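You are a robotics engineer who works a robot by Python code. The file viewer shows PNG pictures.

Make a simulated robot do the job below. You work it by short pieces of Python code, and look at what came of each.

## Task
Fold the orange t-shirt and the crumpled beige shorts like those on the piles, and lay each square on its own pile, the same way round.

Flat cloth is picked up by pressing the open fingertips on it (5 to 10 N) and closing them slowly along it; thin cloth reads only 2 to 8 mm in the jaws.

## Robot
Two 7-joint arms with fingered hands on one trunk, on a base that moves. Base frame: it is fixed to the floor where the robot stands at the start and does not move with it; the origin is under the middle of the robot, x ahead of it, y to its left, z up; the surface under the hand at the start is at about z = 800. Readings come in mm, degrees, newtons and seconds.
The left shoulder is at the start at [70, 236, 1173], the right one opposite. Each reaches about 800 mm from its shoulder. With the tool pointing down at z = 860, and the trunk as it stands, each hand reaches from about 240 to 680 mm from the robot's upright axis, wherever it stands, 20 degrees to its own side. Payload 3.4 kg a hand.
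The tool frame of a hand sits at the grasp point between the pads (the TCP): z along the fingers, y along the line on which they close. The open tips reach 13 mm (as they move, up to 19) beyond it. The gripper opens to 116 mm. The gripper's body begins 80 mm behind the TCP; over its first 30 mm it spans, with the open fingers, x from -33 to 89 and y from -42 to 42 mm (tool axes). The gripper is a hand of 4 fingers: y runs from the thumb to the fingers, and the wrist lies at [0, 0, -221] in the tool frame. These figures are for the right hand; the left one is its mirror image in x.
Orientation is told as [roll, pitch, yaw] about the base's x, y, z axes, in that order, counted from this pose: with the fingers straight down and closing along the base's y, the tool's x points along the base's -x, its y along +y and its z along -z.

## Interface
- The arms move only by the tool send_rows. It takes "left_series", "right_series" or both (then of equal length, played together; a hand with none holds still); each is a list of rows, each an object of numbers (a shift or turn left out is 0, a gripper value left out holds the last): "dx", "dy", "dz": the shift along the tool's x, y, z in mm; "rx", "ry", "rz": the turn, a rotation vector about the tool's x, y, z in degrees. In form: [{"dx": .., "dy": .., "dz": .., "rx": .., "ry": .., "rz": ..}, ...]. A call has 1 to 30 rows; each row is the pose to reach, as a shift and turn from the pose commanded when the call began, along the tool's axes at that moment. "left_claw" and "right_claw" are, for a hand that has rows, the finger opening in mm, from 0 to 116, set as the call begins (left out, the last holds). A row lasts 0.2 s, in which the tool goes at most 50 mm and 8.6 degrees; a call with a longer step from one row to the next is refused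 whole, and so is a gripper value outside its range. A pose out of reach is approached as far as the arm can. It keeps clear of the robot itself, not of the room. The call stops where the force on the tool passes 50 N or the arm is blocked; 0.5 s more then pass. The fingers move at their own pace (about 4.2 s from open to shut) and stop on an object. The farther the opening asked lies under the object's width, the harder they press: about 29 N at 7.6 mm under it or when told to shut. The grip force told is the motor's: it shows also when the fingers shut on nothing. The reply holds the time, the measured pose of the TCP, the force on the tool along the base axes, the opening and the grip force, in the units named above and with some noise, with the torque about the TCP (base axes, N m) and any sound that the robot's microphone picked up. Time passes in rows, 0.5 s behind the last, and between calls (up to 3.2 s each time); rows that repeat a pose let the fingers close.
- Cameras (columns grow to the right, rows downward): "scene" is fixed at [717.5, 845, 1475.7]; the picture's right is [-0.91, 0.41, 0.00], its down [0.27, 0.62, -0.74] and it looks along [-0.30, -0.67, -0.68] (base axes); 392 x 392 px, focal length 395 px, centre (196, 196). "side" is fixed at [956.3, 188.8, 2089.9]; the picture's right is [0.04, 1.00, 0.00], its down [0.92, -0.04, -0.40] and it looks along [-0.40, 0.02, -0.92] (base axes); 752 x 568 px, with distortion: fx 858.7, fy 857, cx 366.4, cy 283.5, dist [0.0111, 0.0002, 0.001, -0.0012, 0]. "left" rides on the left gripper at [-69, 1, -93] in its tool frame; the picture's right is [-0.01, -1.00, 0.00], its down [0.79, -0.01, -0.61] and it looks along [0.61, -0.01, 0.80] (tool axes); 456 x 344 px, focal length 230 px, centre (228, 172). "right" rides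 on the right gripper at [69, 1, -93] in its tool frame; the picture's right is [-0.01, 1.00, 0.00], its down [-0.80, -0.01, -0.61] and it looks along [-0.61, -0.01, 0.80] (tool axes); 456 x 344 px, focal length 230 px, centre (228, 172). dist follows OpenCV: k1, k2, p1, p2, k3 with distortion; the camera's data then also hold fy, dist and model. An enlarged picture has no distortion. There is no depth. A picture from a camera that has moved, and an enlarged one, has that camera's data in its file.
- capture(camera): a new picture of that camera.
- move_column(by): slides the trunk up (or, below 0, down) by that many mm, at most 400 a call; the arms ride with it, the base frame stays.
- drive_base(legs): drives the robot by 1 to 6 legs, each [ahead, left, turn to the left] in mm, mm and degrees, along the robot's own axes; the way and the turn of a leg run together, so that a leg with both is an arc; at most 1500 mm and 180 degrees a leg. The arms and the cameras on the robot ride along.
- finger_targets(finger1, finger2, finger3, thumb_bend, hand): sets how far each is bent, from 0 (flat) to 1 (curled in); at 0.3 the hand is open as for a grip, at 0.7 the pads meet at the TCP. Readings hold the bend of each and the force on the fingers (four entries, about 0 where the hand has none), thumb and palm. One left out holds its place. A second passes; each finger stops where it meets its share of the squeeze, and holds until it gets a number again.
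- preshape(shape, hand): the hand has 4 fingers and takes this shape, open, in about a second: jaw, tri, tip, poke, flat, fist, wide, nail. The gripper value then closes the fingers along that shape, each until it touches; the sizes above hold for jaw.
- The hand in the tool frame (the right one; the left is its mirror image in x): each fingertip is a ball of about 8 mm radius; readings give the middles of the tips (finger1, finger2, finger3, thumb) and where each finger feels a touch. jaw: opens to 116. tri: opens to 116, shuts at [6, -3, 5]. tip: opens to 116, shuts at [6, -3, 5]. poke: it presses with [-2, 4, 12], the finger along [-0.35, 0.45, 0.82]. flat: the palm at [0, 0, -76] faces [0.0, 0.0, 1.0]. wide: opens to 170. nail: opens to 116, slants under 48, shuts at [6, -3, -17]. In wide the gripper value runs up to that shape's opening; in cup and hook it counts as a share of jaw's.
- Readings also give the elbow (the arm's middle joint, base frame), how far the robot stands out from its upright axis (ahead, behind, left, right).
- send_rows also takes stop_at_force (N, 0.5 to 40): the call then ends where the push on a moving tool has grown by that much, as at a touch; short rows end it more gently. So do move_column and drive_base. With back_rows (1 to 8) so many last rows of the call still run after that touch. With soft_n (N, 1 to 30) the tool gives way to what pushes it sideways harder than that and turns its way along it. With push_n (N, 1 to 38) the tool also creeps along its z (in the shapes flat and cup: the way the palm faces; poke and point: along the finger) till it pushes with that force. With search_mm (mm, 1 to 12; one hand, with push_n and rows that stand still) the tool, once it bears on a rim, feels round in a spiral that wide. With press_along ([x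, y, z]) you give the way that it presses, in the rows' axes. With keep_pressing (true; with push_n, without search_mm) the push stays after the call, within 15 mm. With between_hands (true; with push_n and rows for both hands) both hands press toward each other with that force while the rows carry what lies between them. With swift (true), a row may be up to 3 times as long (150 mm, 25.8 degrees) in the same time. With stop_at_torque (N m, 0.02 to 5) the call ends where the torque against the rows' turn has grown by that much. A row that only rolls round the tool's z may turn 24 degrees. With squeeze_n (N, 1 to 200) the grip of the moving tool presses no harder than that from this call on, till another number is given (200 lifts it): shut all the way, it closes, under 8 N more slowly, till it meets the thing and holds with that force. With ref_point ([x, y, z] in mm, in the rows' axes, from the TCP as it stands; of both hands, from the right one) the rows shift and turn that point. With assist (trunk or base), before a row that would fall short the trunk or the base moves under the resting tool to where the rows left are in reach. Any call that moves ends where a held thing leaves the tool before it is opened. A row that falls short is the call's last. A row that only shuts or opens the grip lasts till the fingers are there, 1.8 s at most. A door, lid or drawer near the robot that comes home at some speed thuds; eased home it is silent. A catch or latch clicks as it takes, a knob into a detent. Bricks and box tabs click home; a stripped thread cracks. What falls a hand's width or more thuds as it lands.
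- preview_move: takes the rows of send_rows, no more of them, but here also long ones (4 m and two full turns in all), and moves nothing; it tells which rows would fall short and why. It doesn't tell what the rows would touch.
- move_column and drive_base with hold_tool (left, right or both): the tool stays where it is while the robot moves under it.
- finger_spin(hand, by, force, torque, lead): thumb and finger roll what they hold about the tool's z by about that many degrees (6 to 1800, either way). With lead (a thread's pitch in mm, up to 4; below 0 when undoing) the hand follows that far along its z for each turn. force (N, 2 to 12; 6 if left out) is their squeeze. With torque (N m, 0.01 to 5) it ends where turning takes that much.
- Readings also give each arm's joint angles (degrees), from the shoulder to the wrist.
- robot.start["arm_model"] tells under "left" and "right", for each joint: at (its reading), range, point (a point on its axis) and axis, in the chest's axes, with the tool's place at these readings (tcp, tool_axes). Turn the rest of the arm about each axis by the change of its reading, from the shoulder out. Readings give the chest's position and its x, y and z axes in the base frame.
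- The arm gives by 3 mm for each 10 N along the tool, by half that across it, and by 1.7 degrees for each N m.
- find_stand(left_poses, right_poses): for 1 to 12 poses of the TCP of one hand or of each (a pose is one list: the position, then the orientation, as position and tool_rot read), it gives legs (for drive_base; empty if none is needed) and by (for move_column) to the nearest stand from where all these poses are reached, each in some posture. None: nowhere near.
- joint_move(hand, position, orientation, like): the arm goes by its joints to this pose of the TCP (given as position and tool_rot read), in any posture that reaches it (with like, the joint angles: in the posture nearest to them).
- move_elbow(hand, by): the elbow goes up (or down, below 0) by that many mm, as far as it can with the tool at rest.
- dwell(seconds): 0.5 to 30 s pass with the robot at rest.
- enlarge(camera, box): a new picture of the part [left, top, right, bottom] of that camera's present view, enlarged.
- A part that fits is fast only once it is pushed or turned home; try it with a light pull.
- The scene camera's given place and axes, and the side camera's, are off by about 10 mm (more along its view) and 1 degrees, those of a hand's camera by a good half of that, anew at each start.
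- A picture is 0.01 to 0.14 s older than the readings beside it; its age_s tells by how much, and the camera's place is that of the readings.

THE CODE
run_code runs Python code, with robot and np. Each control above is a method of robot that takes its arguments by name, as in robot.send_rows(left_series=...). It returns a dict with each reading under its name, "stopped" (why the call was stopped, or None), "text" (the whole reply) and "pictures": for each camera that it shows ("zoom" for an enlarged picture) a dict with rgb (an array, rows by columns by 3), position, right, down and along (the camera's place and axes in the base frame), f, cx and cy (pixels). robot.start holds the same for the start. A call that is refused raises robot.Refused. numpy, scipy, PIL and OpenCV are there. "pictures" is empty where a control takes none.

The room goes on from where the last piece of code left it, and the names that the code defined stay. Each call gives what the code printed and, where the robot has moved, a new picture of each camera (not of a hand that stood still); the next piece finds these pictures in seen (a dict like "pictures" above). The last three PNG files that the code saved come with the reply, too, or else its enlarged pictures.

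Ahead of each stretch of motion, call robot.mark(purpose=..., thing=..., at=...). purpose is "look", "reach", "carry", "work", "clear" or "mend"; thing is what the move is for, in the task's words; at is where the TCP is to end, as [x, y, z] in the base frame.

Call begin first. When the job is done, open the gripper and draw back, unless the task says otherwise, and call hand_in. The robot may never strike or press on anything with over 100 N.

Request:
begin()

```text
The code runs in /workdir/runs/start0.
clock: 0.0
left_position: [336.4, 459.4, 1034.4]
left_tool_rot: [0.0, 0.0, -0.3]
left_force: [0.0, 0.0, 0.0]
left_moment: [0.0, 0.0, 0.0]
left_width: 115.9
left_finger_force: 0.1
left_shape: jaw
left_bend: [0.3, 0.3, 0.3, 0.3]
left_finger forces: [0.1, 0.1, 0.0, 0.0, 0.0, 0.0]
left_fingertips: [[-18.8, 65.9, 4.9], [18.0, 65.6, 4.3], [18.3, -65.5, 5.3], [-19.4, -66.2, 5.3]]
left_joint angles: [-57.3, 78.8, 76.8, 116.2, 92.9, -109.6, 106.0]
left_elbow: [52.0, 510.0, 1154.0]
right_position: [408.1, 56.1, 1131.5]
right_tool_rot: [0.0, 0.0, -0.1]
right_force: [0.0, 0.0, 0.0]
right_moment: [0.0, 0.0, 0.0]
right_width: 115.9
right_finger_force: 0.0
right_shape: jaw
right_bend: [0.3, 0.3, 0.3, 0.3]
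right_finger forces: [0.1, 0.0, 0.1, 0.0, 0.1, 0.0]
right_fingertips: [[18.9, 66.0, 5.1], [-18.8, 66.5, 5.3], [-18.7, -66.0, 5.2], [18.7, -65.5, 5.6]]
right_joint angles: [117.0, 5.1, -88.4, 80.2, 116.0, -98.0, -12.6]
right_elbow: [315.0, -232.0, 1299.0]
trunk travel left (down, up): [-679.0, 261.0]
robot x, y, heading: [1.6, 0.8, 0.2]
stands out: [450.0, 260.0, 570.0, 300.0]
chest position: [2.5, 2.1, 1172.7]
chest axes: [[1.0, 0.0, -0.0021], [0.0, 1.0, -0.0018], [0.0021, 0.0018, 1.0]]
at 0 s; pictures: scene, right, left, side
```

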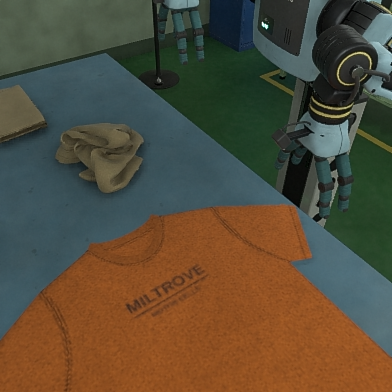

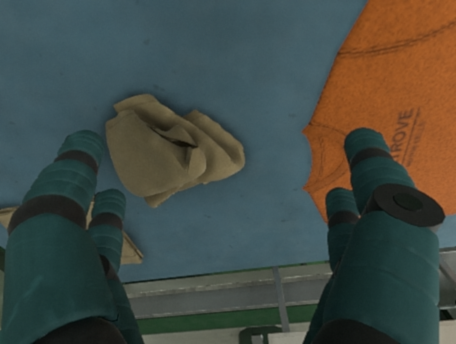

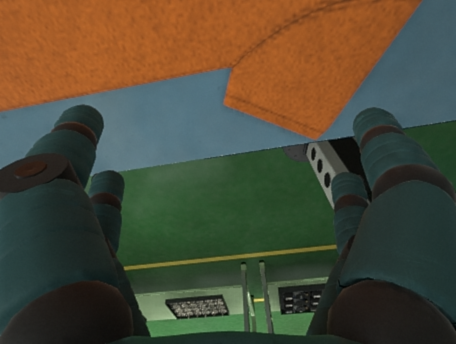

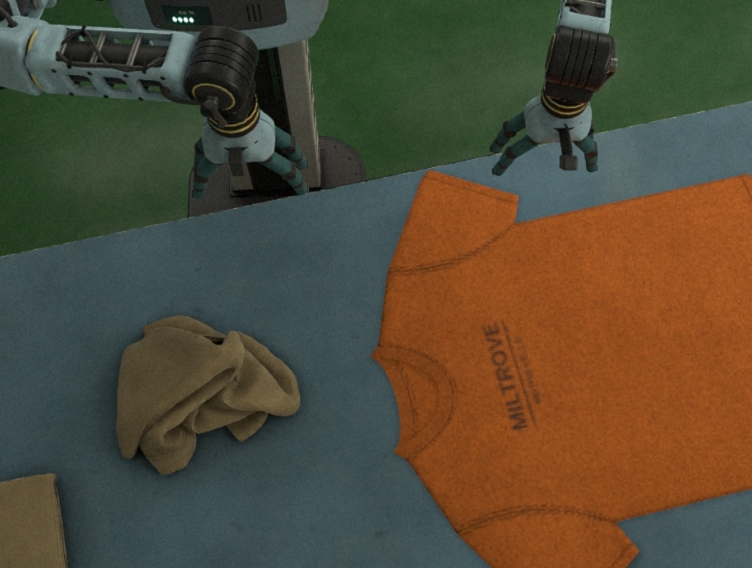

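```python
import numpy as np, cv2
from PIL import Image
s=robot.start
for k,v in s.items():
    if k not in('pictures','text'): print(k, v)
for n,p in s['pictures'].items():
    print(n,{k:(v if k!='rgb' else v.shape) for k,v in p.items()})
print([m for m in dir(robot) if not m.startswith('_')])
for n in ['scene','right','left']:
    im=s['pictures'][n]['rgb']
    Image.fromarray(im).resize((im.shape[1]*3,im.shape[0]*3),Image.LANCZOS).save(f'{n}0.png')
```

```text
stopped None
clock 0.0
left_position [336.4, 459.4, 1034.4]
left_tool_rot [0.0, 0.0, -0.3]
left_force [0.0, 0.0, 0.0]
left_moment [0.0, 0.0, 0.0]
left_width 115.9
left_finger_force 0.1
left_shape jaw
left_bend [0.3, 0.3, 0.3, 0.3]
left_finger forces [0.1, 0.1, 0.0, 0.0, 0.0, 0.0]
left_fingertips [[-18.8, 65.9, 4.9], [18.0, 65.6, 4.3], [18.3, -65.5, 5.3], [-19.4, -66.2, 5.3]]
left_joint angles [-57.3, 78.8, 76.8, 116.2, 92.9, -109.6, 106.0]
left_elbow [52.0, 510.0, 1154.0]
right_position [408.1, 56.1, 1131.5]
right_tool_rot [0.0, 0.0, -0.1]
right_force [0.0, 0.0, 0.0]
right_moment [0.0, 0.0, 0.0]
right_width 115.9
right_finger_force 0.0
right_shape jaw
right_bend [0.3, 0.3, 0.3, 0.3]
right_finger forces [0.1, 0.0, 0.1, 0.0, 0.1, 0.0]
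right_fingertips [[18.9, 66.0, 5.1], [-18.8, 66.5, 5.3], [-18.7, -66.0, 5.2], [18.7, -65.5, 5.6]]
right_joint angles [117.0, 5.1, -88.4, 80.2, 116.0, -98.0, -12.6]
right_elbow [315.0, -232.0, 1299.0]
trunk travel left (down, up) [-679.0, 261.0]
robot x, y, heading [1.6, 0.8, 0.2]
stands out [450.0, 260.0, 570.0, 300.0]
chest position [2.5, 2.1, 1172.7]
chest axes [[1.0, 0.0, -0.0021], [0.0, 1.0, -0.0018], [0.0021, 0.0018, 1.0]]
arm_model {'left': {'at': [-57.28, 78.84, 76.84, 116.24, 92.89, -109.64, 106.03], 'range': [[-66.0, 170.0], [-23.0, 147.0], [-147.0, 147.0], [2.0, 144.0], [-164.0, 164.0], [-115.0, 115.0], [-172.0, 172.0]], 'point': [[67.5, 167.1, 0.5], [67.5, 234.0, 0.7], [54.2, 314.5, -7.8], [49.6, 507.7, -18.2], [144.8, 509.6, 16.2], [331.1, 454.8, 86.2], [331.3, 455.0, 31.2]], 'axis': [[0.0, -1.0, -0.0018], [0.5423, 0.0015, -0.8402], [0.1626, -0.9813, 0.1032], [0.3404, -0.0424, -0.9393], [-0.9026, 0.2654, -0.3391], [-0.2804, -0.9599, -0.0047], [-0.0043, -0.0036, 1.0]], 'slides': [False, False, False, False, False, False, False], 'tcp': [332.1, 455.6, -135.2], 'tool_axes': [[-1.0, 0.0046, -0.0043], [0.0045, 1.0, 0.0037], [0.0043, 0.0036, -1.0]]}, 'right': {'at': [117.04, 5.15, -88.43, 80.17, 116.01, -98.0, -12.64], 'range': [[-66.0, 170.0], [-23.0, 147.0], [-147.0, 147.0], [2.0, 144.0], [-164.0, 164.0], [-115.0, 115.0], [-172.0, 172.0]], 'point': [[67.6, -171.3, -0.1], [67.6, -238.2, -0.2], [140.3, -245.6, 37.1], [311.8, -234.4, 126.0], [357.7, -148.1, 152.5], [402.6, 51.1, 182.1], [402.8, 51.4, 127.1]], 'axis': [[0.0, -1.0, -0.0018], [0.4565, 0.0016, -0.8897], [0.8862, -0.0905, 0.4545], [-0.4585, -0.0289, 0.8882], [0.2176, 0.9654, 0.1437], [0.9754, -0.2202, 0.0026], [0.0035, 0.0038, -1.0]], 'slides': [False, False, False, False, False, False, False], 'tcp': [403.4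, 52.0, -39.3], 'tool_axes': [[-1.0, 0.0014, -0.0035], [0.0014, 1.0, 0.0038], [0.0035, 0.0038, -1.0]]}}
scene {'position': array([ 717.5,  845. , 1475.7]), 'right': array([-0.9141,  0.4054,  0.    ]), 'down': array([ 0.2743,  0.6185, -0.7363]), 'along': array([-0.2985, -0.6731, -0.6766]), 'f': 395.1, 'cx': 196.0, 'cy': 196.0, 'age_s': 0.031, 'rgb': (392, 392, 3)}
right {'position': array([ 338.9,   56.7, 1224.3]), 'right': array([0.0106, 0.9999, 0.0016]), 'down': array([ 0.7951, -0.0095,  0.6064]), 'along': array([ 0.6064, -0.0052, -0.7951]), 'f': 230.4, 'cx': 228.0, 'cy': 172.0, 'age_s': 0.044, 'rgb': (344, 456, 3)}
left {'position': array([ 404.7,  458.5, 1127.9]), 'right': array([ 0.0042, -1.    , -0.0017]), 'down': array([-0.7951, -0.0044,  0.6065]), 'along': array([-0.6065, -0.0012, -0.7951]), 'f': 230.4, 'cx': 228.0, 'cy': 172.0, 'age_s': 0.033, 'rgb': (344, 456, 3)}
side {'position': array([ 956.3,  188.8, 2089.9]), 'right': array([0.0393, 0.9992, 0.    ]), 'down': array([ 0.9177, -0.0361, -0.3955]), 'along': array([-0.3952,  0.0155, -0.9184]), 'f': 858.7, 'cx': 366.4, 'cy': 283.5, 'fy': 857.0, 'dist': array([ 0.0111,  0.0002,  0.001 , -0.0012,  0.    ]), 'model': 'radial', 'age_s': 0.022, 'rgb': (568, 752, 3)}
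['Refused', 'start']
at 0 s; pictures: scene0.png, right0.png, left0.png
```

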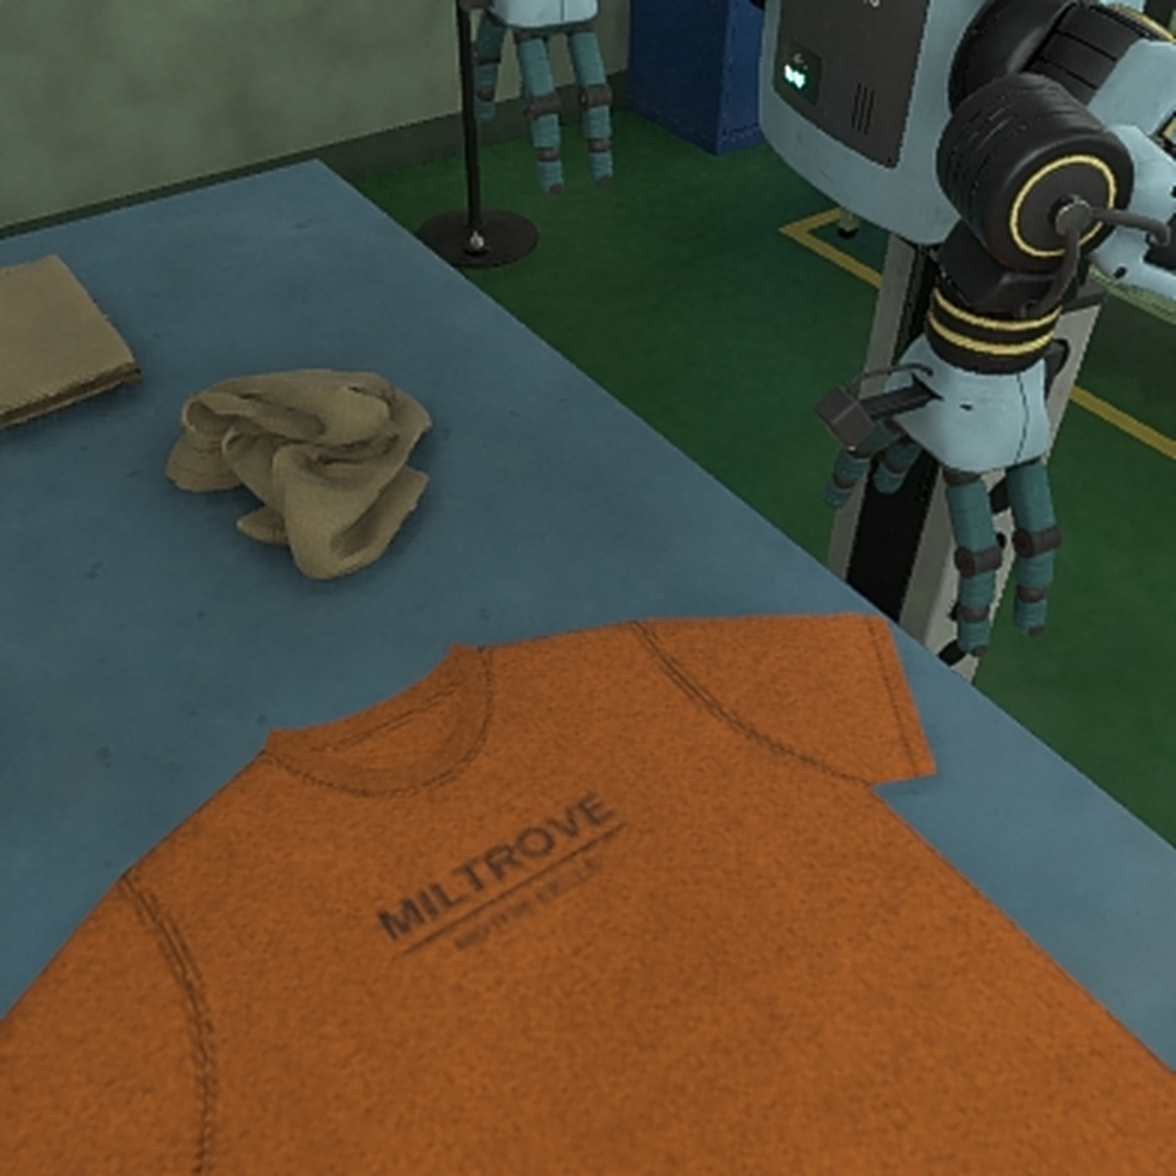

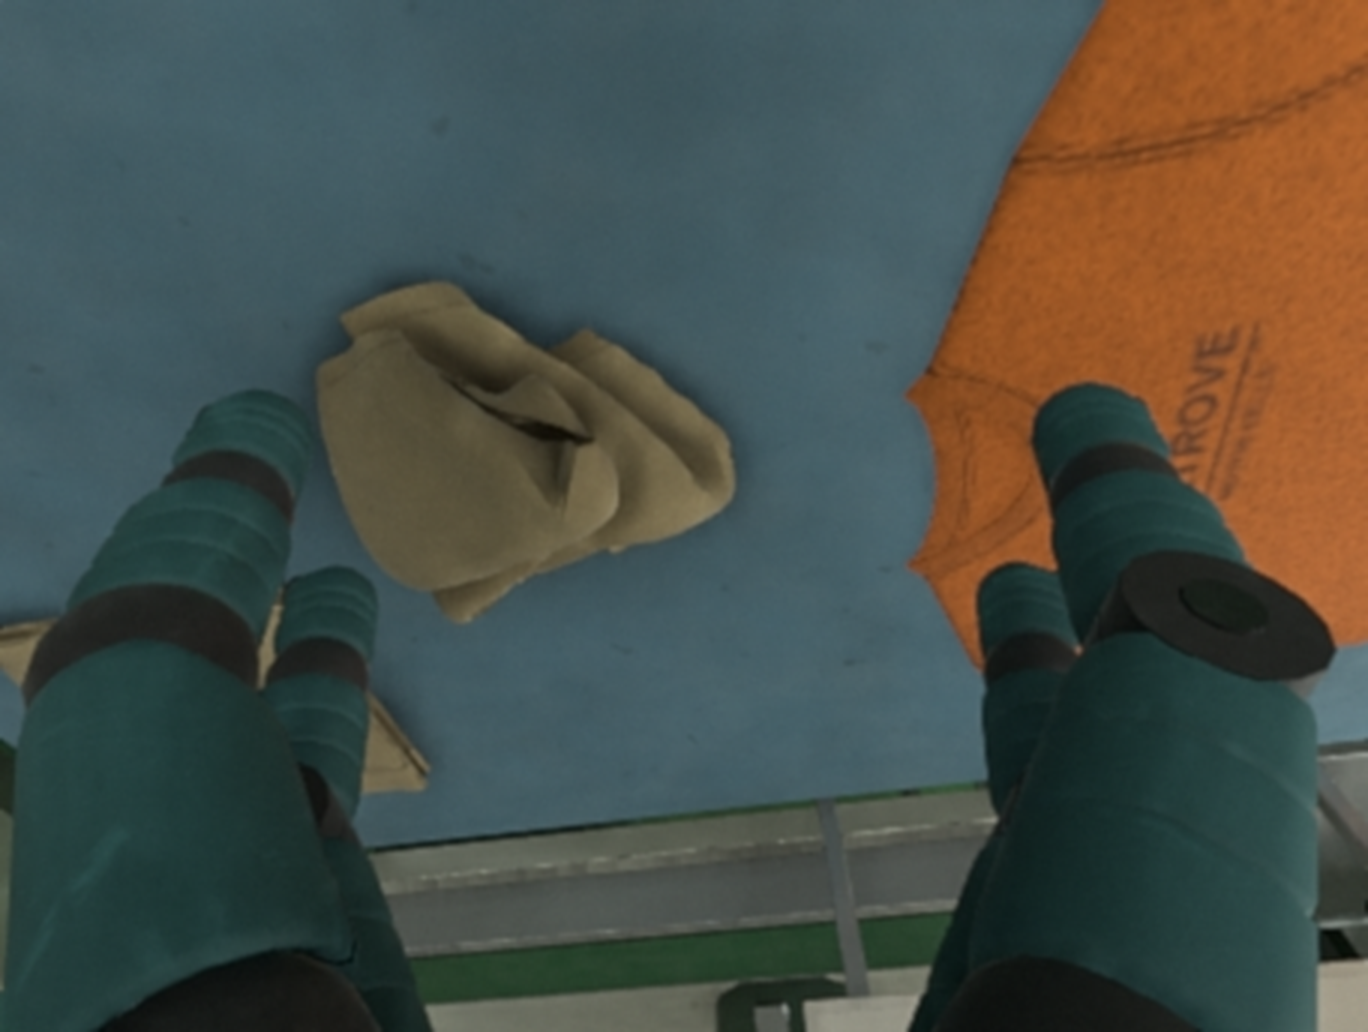

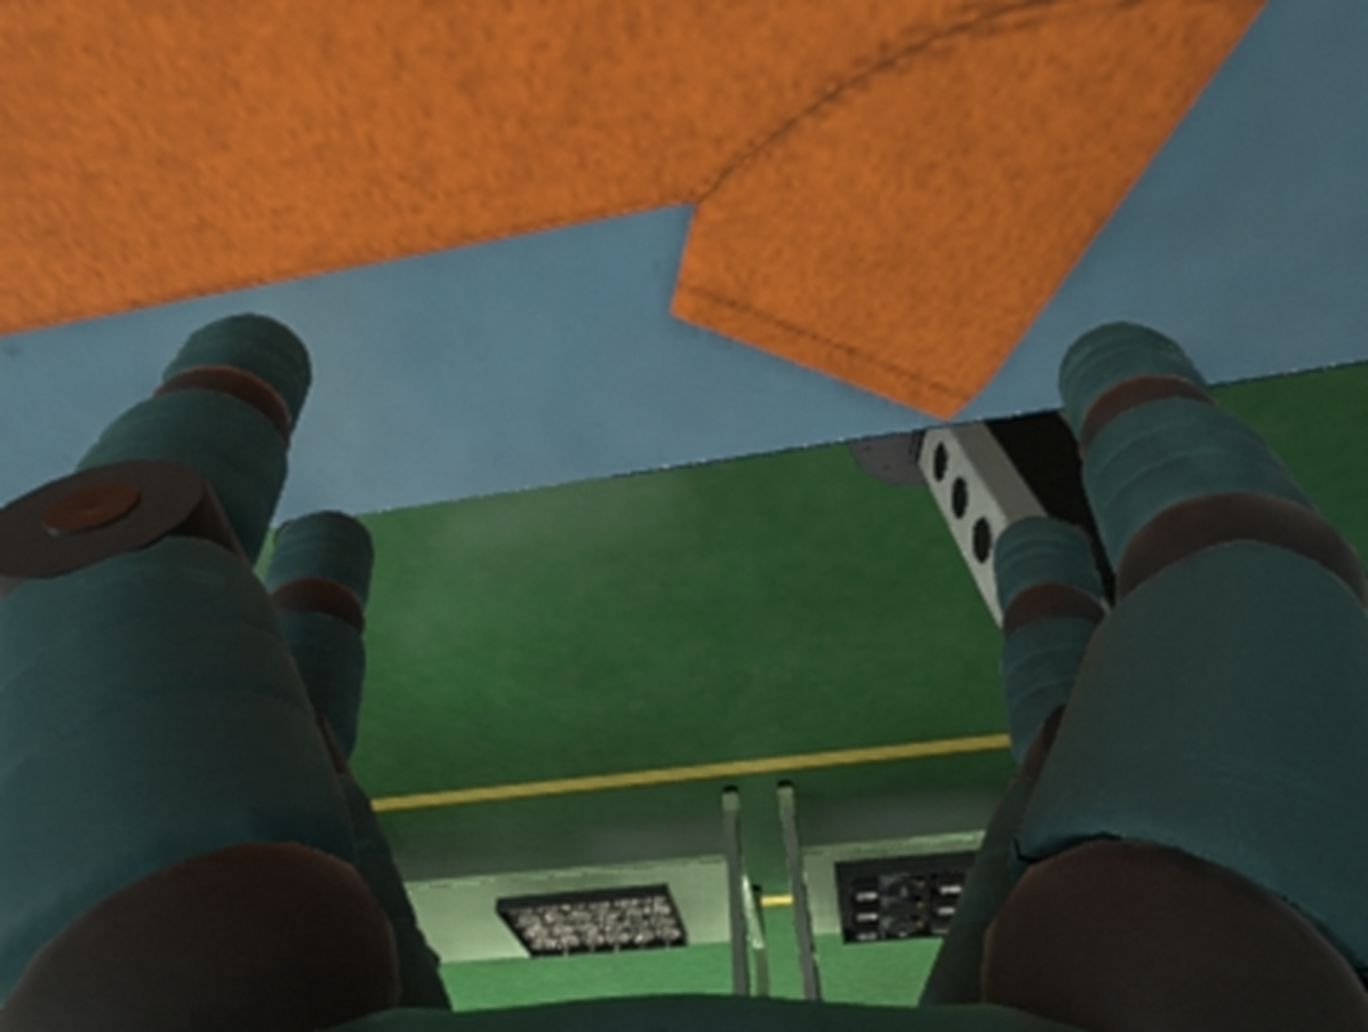

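```python
from scipy.spatial.transform import Rotation as Rot
def proj(p,P):
    P=np.asarray(P,float); d=P-np.asarray(p['position'])
    x=d@np.asarray(p['right']); y=d@np.asarray(p['down']); z=d@np.asarray(p['along'])
    zz=np.where(z>1,z,np.nan)
    a=x/zz;b=y/zz
    if 'dist' in p and p['dist'] is not None:
        k1,k2,p1,p2,k3=p['dist']; r2=a*a+b*b; f=1+k1*r2+k2*r2*r2+k3*r2**3
        a,b=a*f+2*p1*a*b+p2*(r2+2*a*a), b*f+p1*(r2+2*b*b)+2*p2*a*b
    return np.stack([p['cx']+p['f']*a,p['cy']+p.get('fy',p['f'])*b],-1)
def ray(p,u,v):
    a=(u-p['cx'])/p['f']; b=(v-p['cy'])/p.get('fy',p['f'])
    if 'dist' in p and p['dist'] is not None:
        q=cv2.undistortPoints(np.array([[[a,b]]],float),np.eye(3),np.asarray(p['dist'],float))[0,0]; a,b=q
    d=np.asarray(p['along'])+a*np.asarray(p['right'])+b*np.asarray(p['down'])
    return d/np.linalg.norm(d)
def hit(p,u,v,z=800):
    d=ray(p,u,v); o=np.asarray(p['position']); return o+d*(z-o[2])/d[2]
def tri(obs):
    A=np.zeros((3,3));b=np.zeros(3)
    for p,u,v in obs:
        d=ray(p,u,v);M=np.eye(3)-np.outer(d,d);A+=M;b+=M@np.asarray(p['position'])
    X=np.linalg.solve(A,b)
    return X,[np.round(np.linalg.norm(np.cross(X-np.asarray(p['position']),ray(p,u,v))),1) for p,u,v in obs]
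def ortho(p,xr=(100,1400),yr=(-900,1400),z=800,sc=0.6,grid=100):
    # picture: up = +x, left = +y  (as the robot sees it)
    H=int((xr[1]-xr[0])*sc);W=int((yr[1]-yr[0])*sc)
    xs=xr[1]-(np.arange(H)+.5)/sc; ys=yr[1]-(np.arange(W)+.5)/sc
    X,Y=np.meshgrid(xs,ys,indexing='ij')
    uv=proj(p,np.stack([X,Y,np.full_like(X,z)],-1))
    uv=np.nan_to_num(uv,nan=-1e4).astype(np.float32)-0.5
    im=cv2.remap(p['rgb'],uv[...,0],uv[...,1],cv2.INTER_CUBIC,borderValue=(0,0,0))
    if grid:
        ov=im.copy()
        for x in range(int(np.ceil(xr[0]/grid))*grid,int(xr[1])+1,grid):
            r=int((xr[1]-x)*sc); cv2.line(ov,(0,r),(W,r),(255,255,255),1); cv2.putText(im,str(x),(2,r-2),0,0.4,(255,255,0),1); cv2.putText(ov,str(x),(2,r-2),0,0.4,(255,255,0),1)
        for y in range(int(np.ceil(yr[0]/grid))*grid,int(yr[1])+1,grid):
            c=int((yr[1]-y)*sc); cv2.line(ov,(c,0),(c,H),(255,255,255),1); cv2.putText(im,str(y),(c+2,12),0,0.4,(255,255,0),1); cv2.putText(ov,str(y),(c+2,12),0,0.4,(255,255,0),1)
        im=cv2.addWeighted(im,0.78,ov,0.22,0)
    return im
def save(im,n): Image.fromarray(im).save(n+'.png')
P0=s['pictures']
for n in ['side','scene','right']: save(ortho(P0[n]),'o_'+n)
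```

```text
at 0 s; pictures: o_side.png, o_scene.png, o_right.png
```

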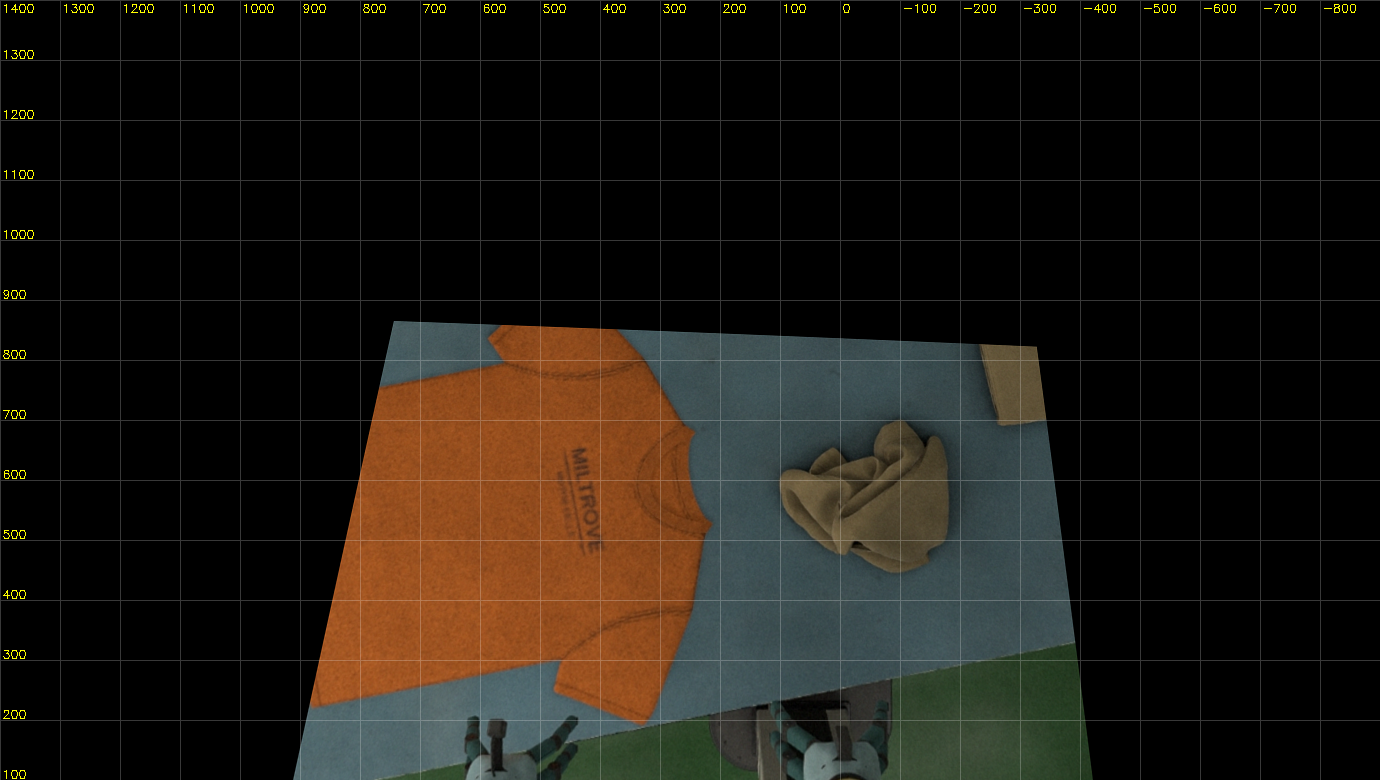

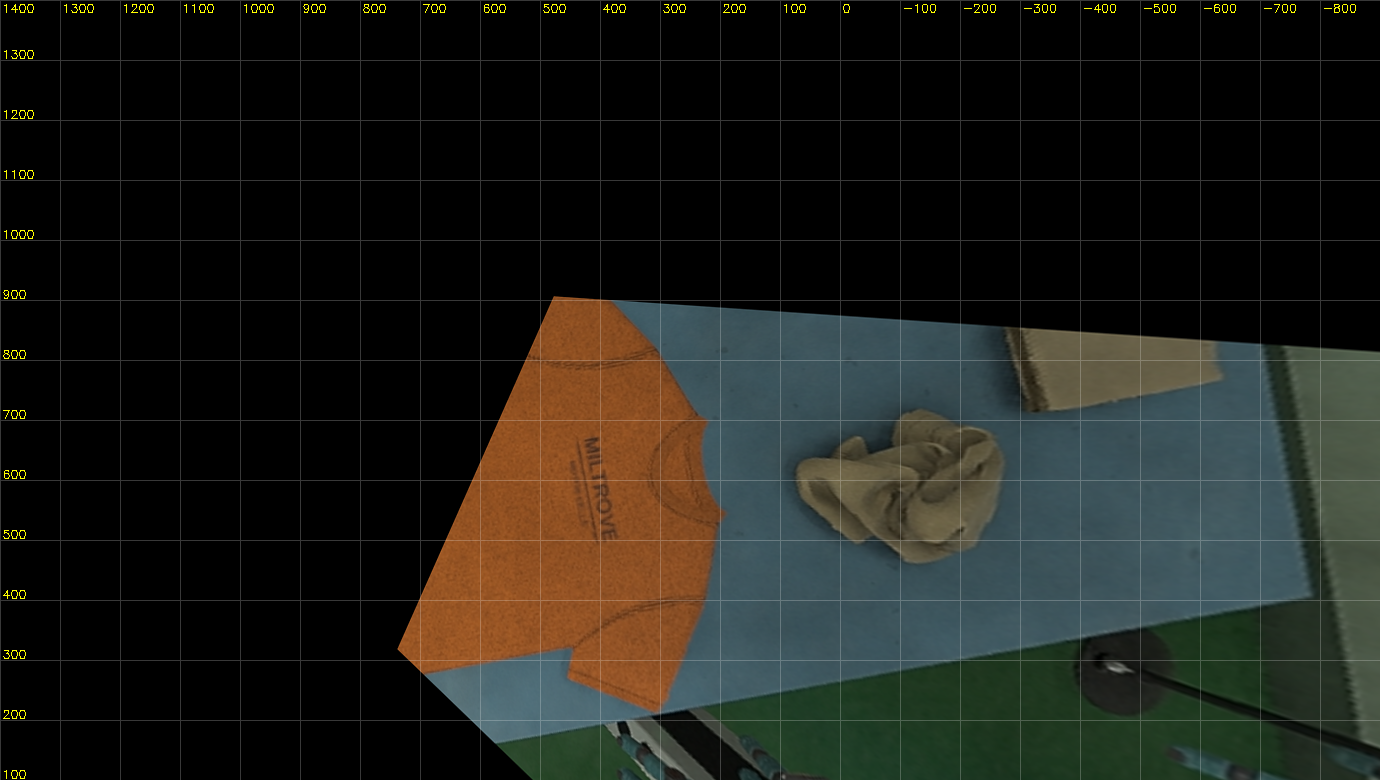

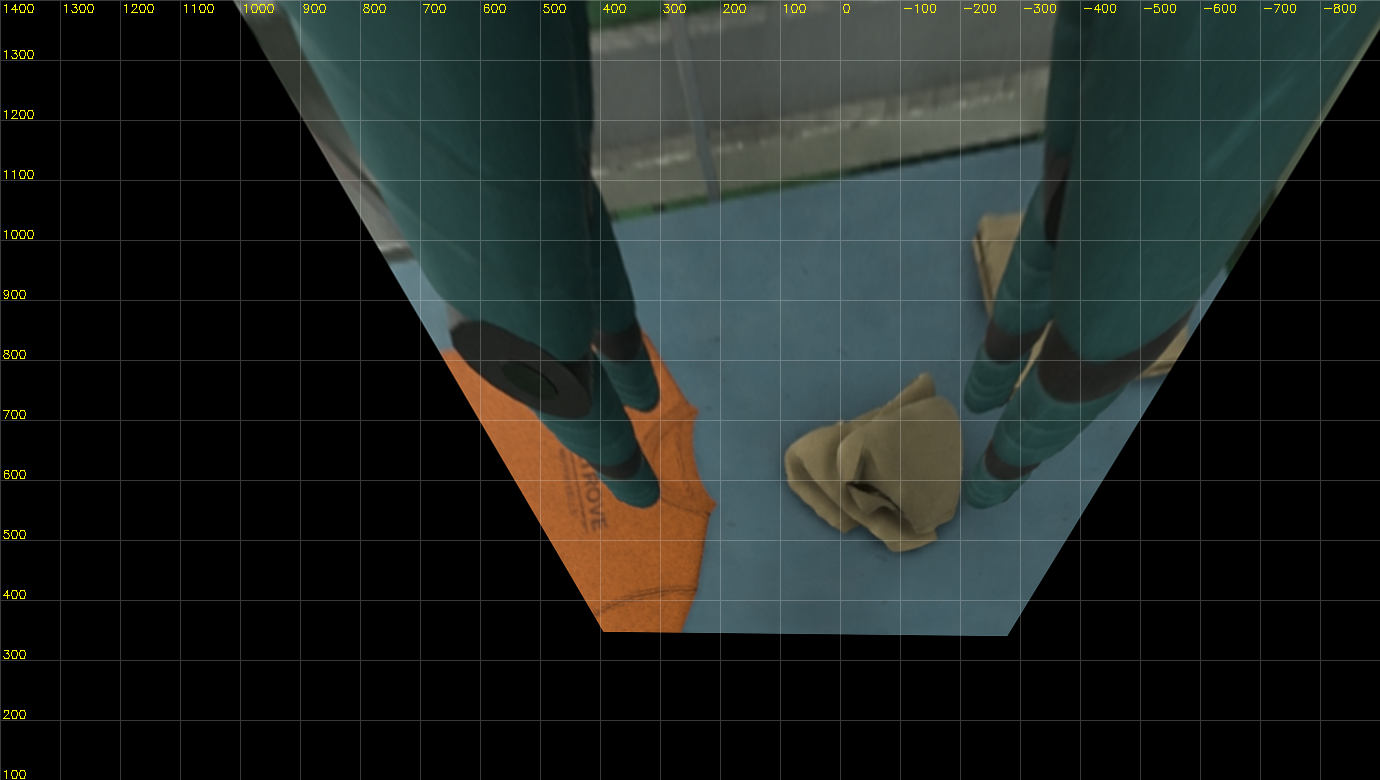

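```python
z1=robot.enlarge(camera='scene',box=[0,70,80,150])['pictures']['zoom']
z2=robot.enlarge(camera='side',box=[0,450,118,568])['pictures']['zoom']
z3=robot.enlarge(camera='side',box=[100,295,320,495])['pictures']['zoom']
print(z1['rgb'].shape,z2['rgb'].shape,z3['rgb'].shape)
```

```text
(392, 392, 3) (567, 752, 3) (567, 752, 3)
at 0 s; pictures: 002_zoom.png, 003_zoom.png, 004_zoom.png
```

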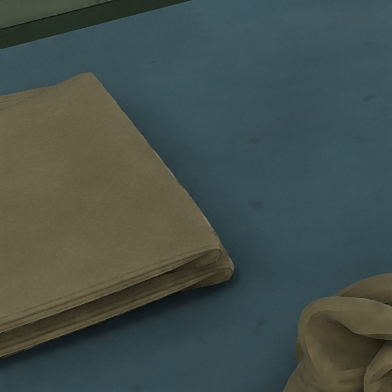

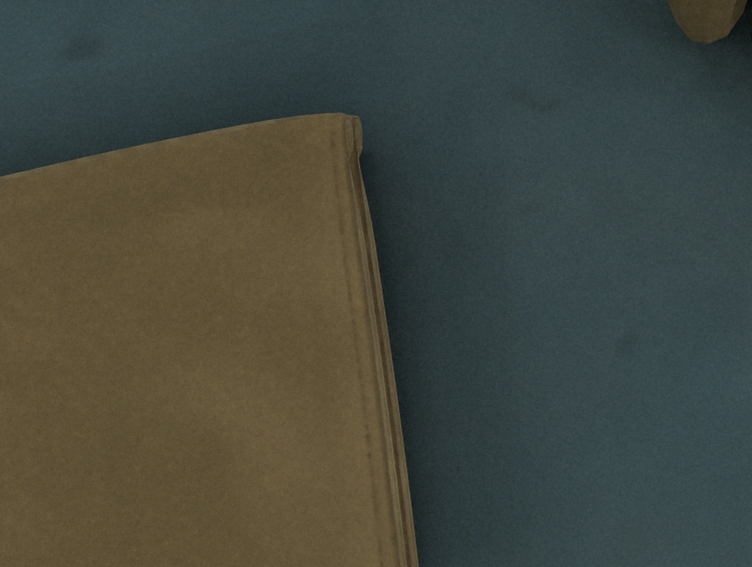

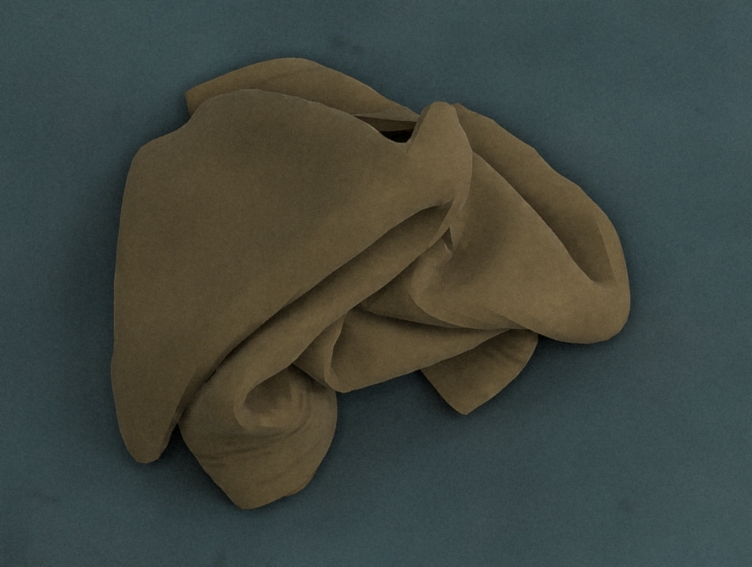

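```python
z1=robot.enlarge(camera='right',box=[0,170,160,290])['pictures']['zoom']
z2=robot.enlarge(camera='right',box=[90,80,260,215])['pictures']['zoom']
z3=robot.enlarge(camera='scene',box=[48,108,152,212])['pictures']['zoom']
```

```text
at 0 s; pictures: 005_zoom.png, 006_zoom.png, 007_zoom.png
```

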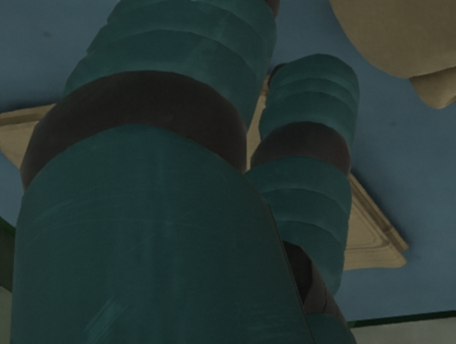

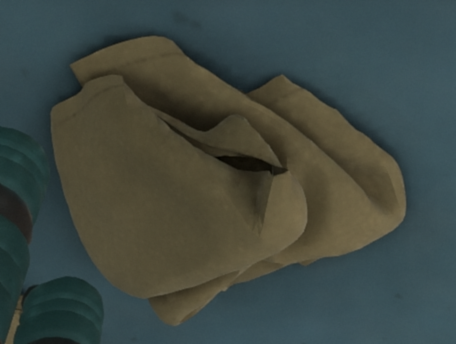

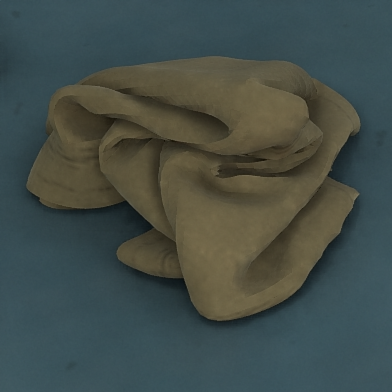

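```python
from scipy.optimize import least_squares
AM=s['arm_model']
R0=np.diag([-1.,1,-1])
def rpy2R(r): return Rot.from_euler('xyz',r,degrees=True).as_matrix()@R0
def R2rpy(R): return Rot.from_matrix(R@R0.T).as_euler('xyz',degrees=True)
def fk(h,q,full=False):
    m=AM[h];R=np.eye(3);t=np.zeros(3);pts=[]
    for i in range(7):
        a=np.array(m['axis'][i]);a=a/np.linalg.norm(a);p=np.array(m['point'][i])
        pts.append(R@p+t)
        Ri=Rot.from_rotvec(a*np.radians(q[i]-m['at'][i])).as_matrix()
        t=R@(p-Ri@p)+t;R=R@Ri
    TA=np.array(m['tool_axes']).T
    out=(R@np.array(m['tcp'])+t,R@TA)
    return out+(np.array(pts),) if full else out
for h in ['left','right']:
    p,R,pts=fk(h,[0,0,0,0,0,0,0],True);print(h,p.round(),R.round(2),pts.round())
    p,R,pts=fk(h,s[h+'_joint angles'],True);print(p+s['chest position'],R2rpy(R))
a=robot.enlarge(camera='side',box=[470,90,620,200])['pictures']['zoom']
b=robot.enlarge(camera='side',box=[175,110,325,220])['pictures']['zoom']
c=robot.enlarge(camera='scene',box=[262,120,372,230])['pictures']['zoom']
print({k:v for k,v in a.items() if k!='rgb'})
```

```text
left [  69.  235. -798.] [[ 0.  1.  0.]
 [ 1. -0.  0.]
 [ 0.  0. -1.]] [[  68.  167.    0.]
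 [  67.  234.    1.]
 [  68.  234.  -81.]
 [  97.  234. -273.]
 [  68.  235. -370.]
 [  69.  235. -576.]
 [  69.  235. -631.]]
[ 334.51412088  457.84856168 1037.12192704] [ 0.14768546 -0.22093804 -0.22735422]
right [  69. -237. -798.] [[ 0.  1.  0.]
 [ 1. -0.  0.]
 [ 0.  0. -1.]] [[  68. -171.   -0.]
 [  68. -238.   -0.]
 [  68. -238.  -82.]
 [  97. -238. -274.]
 [  68. -237. -371.]
 [  69. -237. -577.]
 [  69. -237. -632.]]
[ 405.48623116   54.43784075 1133.13391717] [ 0.20583091 -0.17355736 -0.03714782]
{'position': array([ 956.3,  188.8, 2089.9]), 'right': array([0.0393, 0.9992, 0.    ]), 'down': array([ 0.9177, -0.0361, -0.3955]), 'along': array([-0.3952,  0.0155, -0.9184]), 'f': 4304.5, 'cx': -519.7, 'cy': 979.3, 'age_s': 0.022}
at 0 s; pictures: 008_zoom.png, 009_zoom.png, 010_zoom.png
```

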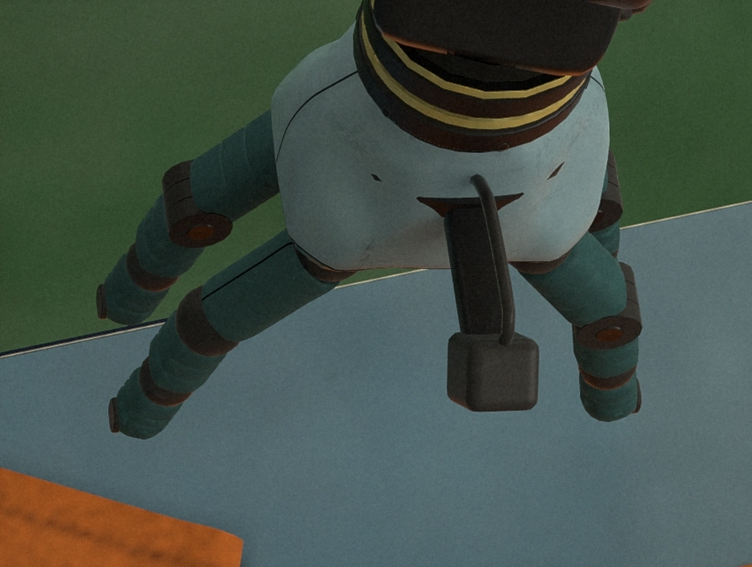

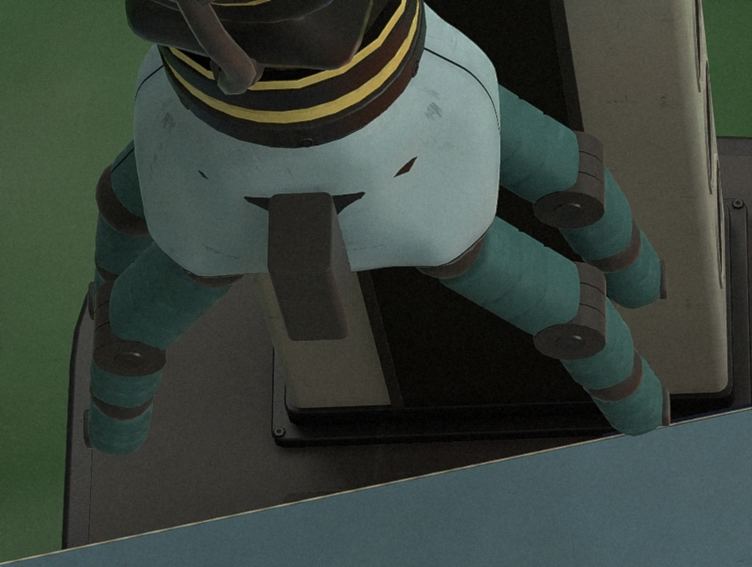

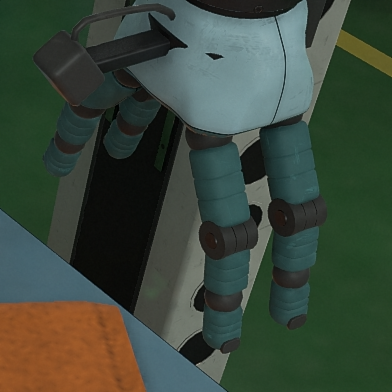

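```python
za,zb,zc=a,b,c
def tips_world(r,h):
    R=rpy2R(r[h+'_tool_rot']);return np.array(r[h+'_position'])+np.array(r[h+'_fingertips'])@R.T
TL=tips_world(s,'left');TR=tips_world(s,'right');print(TL.round(),TR.round())
CAL={n:np.zeros(6) for n in ['scene','side','left','right']}
def corr(p,n,c=None):
    c=CAL[n] if c is None else c
    B=np.array([p['right'],p['down'],p['along']],float).T
    U,_,Vt=np.linalg.svd(B);B=U@Vt
    q=dict(p);q['position']=np.array(p['position'])+B@c[:3]
    B2=B@Rot.from_rotvec(np.radians(c[3:])).as_matrix()
    q['right'],q['down'],q['along']=B2.T
    return q
KN=[('side',za,TL[0],(608,396)),('side',za,TL[3],(138,413)),('side',za,TL[2],(124,300)),
    ('side',zb,TR[1],(638,410)),('side',zb,TR[0],(634,283)),('side',zb,TR[2],(119,428)),
    ('scene',zc,TL[3],(60,160)),('scene',zc,TL[2],(120,143)),('scene',zc,TL[0],(222,334)),('scene',zc,TL[1],(289,311))]
T3=lambda u,v:(u/3,v/3)
FE={'cn':[('side',P0['side'],(373.5,355.5)),('scene',P0['scene'],T3(457,645)),('right',P0['right'],T3(906,395))],
 'cf':[('side',P0['side'],(395.5,452.5)),('scene',P0['scene'],T3(271,731)),('right',P0['right'],T3(908,565))],
 's1':[('side',P0['side'],(429.5,170.5)),('scene',P0['scene'],T3(886,616)),('left',P0['left'],T3(951,420))],
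 's2':[('side',P0['side'],(518.5,196.5)),('scene',P0['scene'],T3(936,773)),('left',P0['left'],T3(670,314))],
 'an':[('side',P0['side'],(515.5,224.5)),('scene',P0['scene'],T3(872,785)),('left',P0['left'],T3(692,204))],
 'shn':[('side',P0['side'],(389,272.5)),('scene',P0['scene'],T3(640,621)),('right',P0['right'],T3(1012,160))],
 'shf':[('side',P0['side'],(457.5,531.5)),('scene',P0['scene'],T3(126,874))]}
def bundle(zprior=(803,10)):
    names=list(CAL);fn=list(FE)
    def res(x):
        C={n:x[6*i:6*i+6] for i,n in enumerate(names)};z=x[24];r=[(z-zprior[0])/zprior[1]]
        for n in names:
            k=1 if n in('scene','side') else .55
            r+=list(C[n][:3]/(np.array([7,7,14])*k))+list(C[n][3:]/(0.8*k))
        for n,p,X,uv in KN:
            d=np.linalg.norm(X-p['position']);r+=list((proj(corr(p,n,C[n]),X)-uv)*d/p['f']/1.5)
        for j,f in enumerate(fn):
            X=np.array([x[25+2*j],x[26+2*j],z])
            for n,p,uv in FE[f]:
                d=np.linalg.norm(X-p['position']);r+=list((proj(corr(p,n,C[n]),X)-uv)*d/p['f']/1.8)
        return np.array(r)
    x0=np.concatenate([CAL[n] for n in names]+[[803]]+[hit(FE[f][0][1],*FE[f][0][2])[:2] for f in fn])
    o=least_squares(res,x0,loss='soft_l1')
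    for i,n in enumerate(names): CAL[n]=o.x[6*i:6*i+6];print(n,CAL[n].round(2))
    print('z',o.x[24],'rms',np.sqrt(np.mean(o.fun**2)),'max',np.abs(o.fun).max())
    return {f:o.x[25+2*j:27+2*j] for j,f in enumerate(fn)}
F=bundle();print({k:v.round() for k,v in F.items()})
sd=corr(P0['side'],'side');sc_=corr(P0['scene'],'scene');rt=corr(P0['right'],'right')
e=[hit(sd,0,256),hit(sd,752,101),hit(sc_,317/3,158/3),hit(sc_,392,848/3)]
print(np.round(e));print(np.degrees(np.arctan2(e[0][0]-e[1][0],e[1][1]-e[0][1])),np.degrees(np.arctan2(e[2][0]-e[3][0],e[3][1]-e[2][1])))
print(hit(rt,372/3,850/3),hit(rt,985/3,783/3))
```

```text
[[ 356.  525. 1030.]
 [ 319.  525. 1030.]
 [ 318.  394. 1029.]
 [ 355.  393. 1029.]] [[ 389.  122. 1126.]
 [ 427.  123. 1126.]
 [ 427.  -10. 1126.]
 [ 389.   -9. 1126.]]
scene [-0.2  -3.04 -2.35 -0.66 -0.18 -0.  ]
side [ 0.73  1.4  -4.37 -0.85 -0.33  0.23]
left [-0.11  0.08  0.42 -0.02 -0.04  0.05]
right [ 1.45 -1.69 -6.35  0.3   0.05  0.17]
z 806.7699617133537 rms 0.4422893449285908 max 1.2495636946110982
{'cn': array([551., 208.]), 'cf': array([704., 236.]), 's1': array([224., 318.]), 's2': array([281., 465.]), 'an': array([330., 455.]), 'shn': array([409., 240.]), 'shf': array([821., 318.])}
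[[ 349. -400.  800.]
 [ 103.  902.  800.]
 [ 420. -751.  800.]
 [ 167.  580.  800.]]
10.709214337282884 10.774900539960461
[1160.1710135  -330.24021375  800.        ] [1029.60030372  382.04035005  800.        ]
at 0 s; pictures: none, as the robot has not moved
```

```python
TH=10.7
RT=Rot.from_euler('z',TH,degrees=True).as_matrix()
def W(u,v,z): return RT@np.array([u,v,z],float)      # table -> base
def T(P):
    P=np.asarray(P,float)
    if P.shape[-1]==2: P=np.append(P,800.)
    return P@RT
def ORI(yaw,tilt=0,az=0):
    # yaw about vertical in table frame; then lean the fingers by tilt toward table azimuth az
    ax=np.array([np.sin(np.radians(az)),-np.cos(np.radians(az)),0])
    return RT@Rot.from_rotvec(ax*np.radians(tilt)).as_matrix()@Rot.from_euler('z',yaw,degrees=True).as_matrix()@R0
ST=dict(s)
def upd(r):
    for k,v in r.items():
        if k not in('pictures',): ST[k]=v
    return r
def pose(h): return np.array(ST[h+'_position'],float),rpy2R(ST[h+'_tool_rot'])
def brief(r=None):
    r=r or ST
    for h in('left','right'):
        if h+'_position' in r:
            print(h,'uvz',T(r[h+'_position']).round(1),'rot',r[h+'_tool_rot'],'F',r[h+'_force'],'w',r[h+'_width'],'g',r[h+'_finger_force'],'q',np.round(r[h+'_joint angles']).astype(int).tolist())
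    print('t',r.get('clock'),'stopped',r.get('stopped'),'base',T(ST['robot x, y, heading'][:2]).round(1)[:2],round(ST['robot x, y, heading'][2]-TH,1),'chest z',ST['chest position'][2])
def torows(h,poses,base=None):
    p0,Ra=base or pose(h);rows=[]
    for p,R in poses:
        d=Ra.T@(np.asarray(p)-p0);rv=np.degrees(Rot.from_matrix(Ra.T@R).as_rotvec())
        rows.append(dict(dx=float(d[0]),dy=float(d[1]),dz=float(d[2]),rx=float(rv[0]),ry=float(rv[1]),rz=float(rv[2])))
    return rows
from scipy.spatial.transform import Slerp
from scipy.interpolate import PchipInterpolator
def dense(way,start,smooth=True):
    ps=np.array([start[0]]+[w[0] for w in way],float);Rs=Rot.from_matrix([start[1]]+[w[1] for w in way])
    dl=np.linalg.norm(np.diff(ps,axis=0),axis=1);da=np.degrees((Rs[:-1].inv()*Rs[1:]).magnitude())
    t=np.r_[0,np.cumsum(np.maximum(np.maximum(dl,da*5.5),1e-3))];tt=np.linspace(0,t[-1],400)
    P=PchipInterpolator(t,ps)(tt) if smooth and len(t)>2 else np.stack([np.interp(tt,t,ps[:,i]) for i in range(3)],1)
    R=Slerp(t,Rs)(tt)
    c=np.r_[0,np.cumsum(np.maximum(np.maximum(np.linalg.norm(np.diff(P,axis=0),axis=1),5.5*np.degrees((R[:-1].inv()*R[1:]).magnitude())),1e-6))]
    return P,R,c
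def prof(n):
    w=np.ones(n)
    if n>=5: w[0]=w[-1]=.45;w[1]=w[-2]=.85
    return np.cumsum(w)/w.sum()
def plan(ways,step=42,n=None,smooth=True):
    D={h:dense(w,pose(h),smooth) for h,w in ways.items()}
    L=max(d[2][-1] for d in D.values())
    if n is None:
        n=max(1,int(np.ceil(L/step)))
        while np.diff(np.r_[0,prof(n)]).max()*L>step*1.02: n+=1
    out={}
    for h,(P,R,c) in D.items():
        x=np.clip(prof(n)*c[-1],0,c[-1])
        out[h]=list(zip(np.stack([np.interp(x,c,P[:,i]) for i in range(3)],1),Slerp(c,R)(x).as_matrix()))
    return out
def preview(pl):
    r=robot.preview_move(**{h+'_series':torows(h,p[:30]) for h,p in pl.items()});print(r['text']);return r
def run(pl,claw=None,**kw):
    n=len(next(iter(pl.values())));r=None
    k=int(np.ceil(n/30));m=int(np.ceil(n/k))
    for i in range(0,n,m):
        a={h+'_series':torows(h,p[i:i+m]) for h,p in pl.items()}
        if claw and i==0: a.update({h+'_claw':c for h,c in claw.items()})
        r=upd(robot.send_rows(**a,**kw))
        if r['stopped']: print('STOPPED',r['stopped']);break
    return r
def mark(p,t,at): robot.mark(purpose=p,thing=t,at=[float(round(x)) for x in at])
def ik(h,P,R,base,zc,q0=None,tries=6):
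    # base=(u,v,heading in table frame)
    Rb=RT@Rot.from_euler('z',base[2],degrees=True).as_matrix();o=W(base[0],base[1],zc)
    Pc=Rb.T@(P-o);Rc=Rb.T@R;rg=np.array(AM[h]['range']);best=None
    def f(q):
        p,r=fk(h,q);return np.r_[p-Pc,200*Rot.from_matrix(r.T@Rc).as_rotvec()]
    rs=np.random.RandomState(0)
    for i in range(tries):
        x=np.clip(q0,rg[:,0]+3,rg[:,1]-3) if(i==0 and q0 is not None) else rs.uniform(rg[:,0]+3,rg[:,1]-3)
        o_=least_squares(f,x,bounds=(rg[:,0]+2,rg[:,1]-2),max_nfev=40)
        e=np.linalg.norm(o_.fun)
        if best is None or e<best[0]:best=(e,o_.x)
        if e<1:break
    return best
print({k:T(v).round()[:2] for k,v in F.items()})
print(T(ST['left_position']),T(ST['right_position']))
pl=plan({'left':[(W(500,500,1200),ORI(-115,12,65))]});print(len(pl['left']))
r=preview(pl)
```

```text
{'cn': array([580., 102.]), 'cf': array([736., 101.]), 's1': array([279., 271.]), 's2': array([362., 405.]), 'an': array([409., 386.]), 'shn': array([446., 160.]), 'shf': array([866., 160.])}
[ 415.84618787  388.95406932 1034.4       ] [ 411.42017939  -20.64596785 1131.5       ]
15
left hand would fall short: row 5, 6, 7, 8, 9, 10, 11, 12, 13, 14, 15 (row 5: joint 1, 6 at its end (1 is at the shoulder); short by 10.0 mm and 4.0 degrees; another posture of the arm reaches the last pose; with assist the robot looks for a place from which the rows are in reach)
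left fingertips at the last pose, as now bent (base frame): [[457.0, 550.0, 1192.0], [466.0, 586.0, 1200.0], [338.0, 618.0, 1200.0], [329.0, 582.0, 1192.0]]
at 0 s; pictures: scene, side
```

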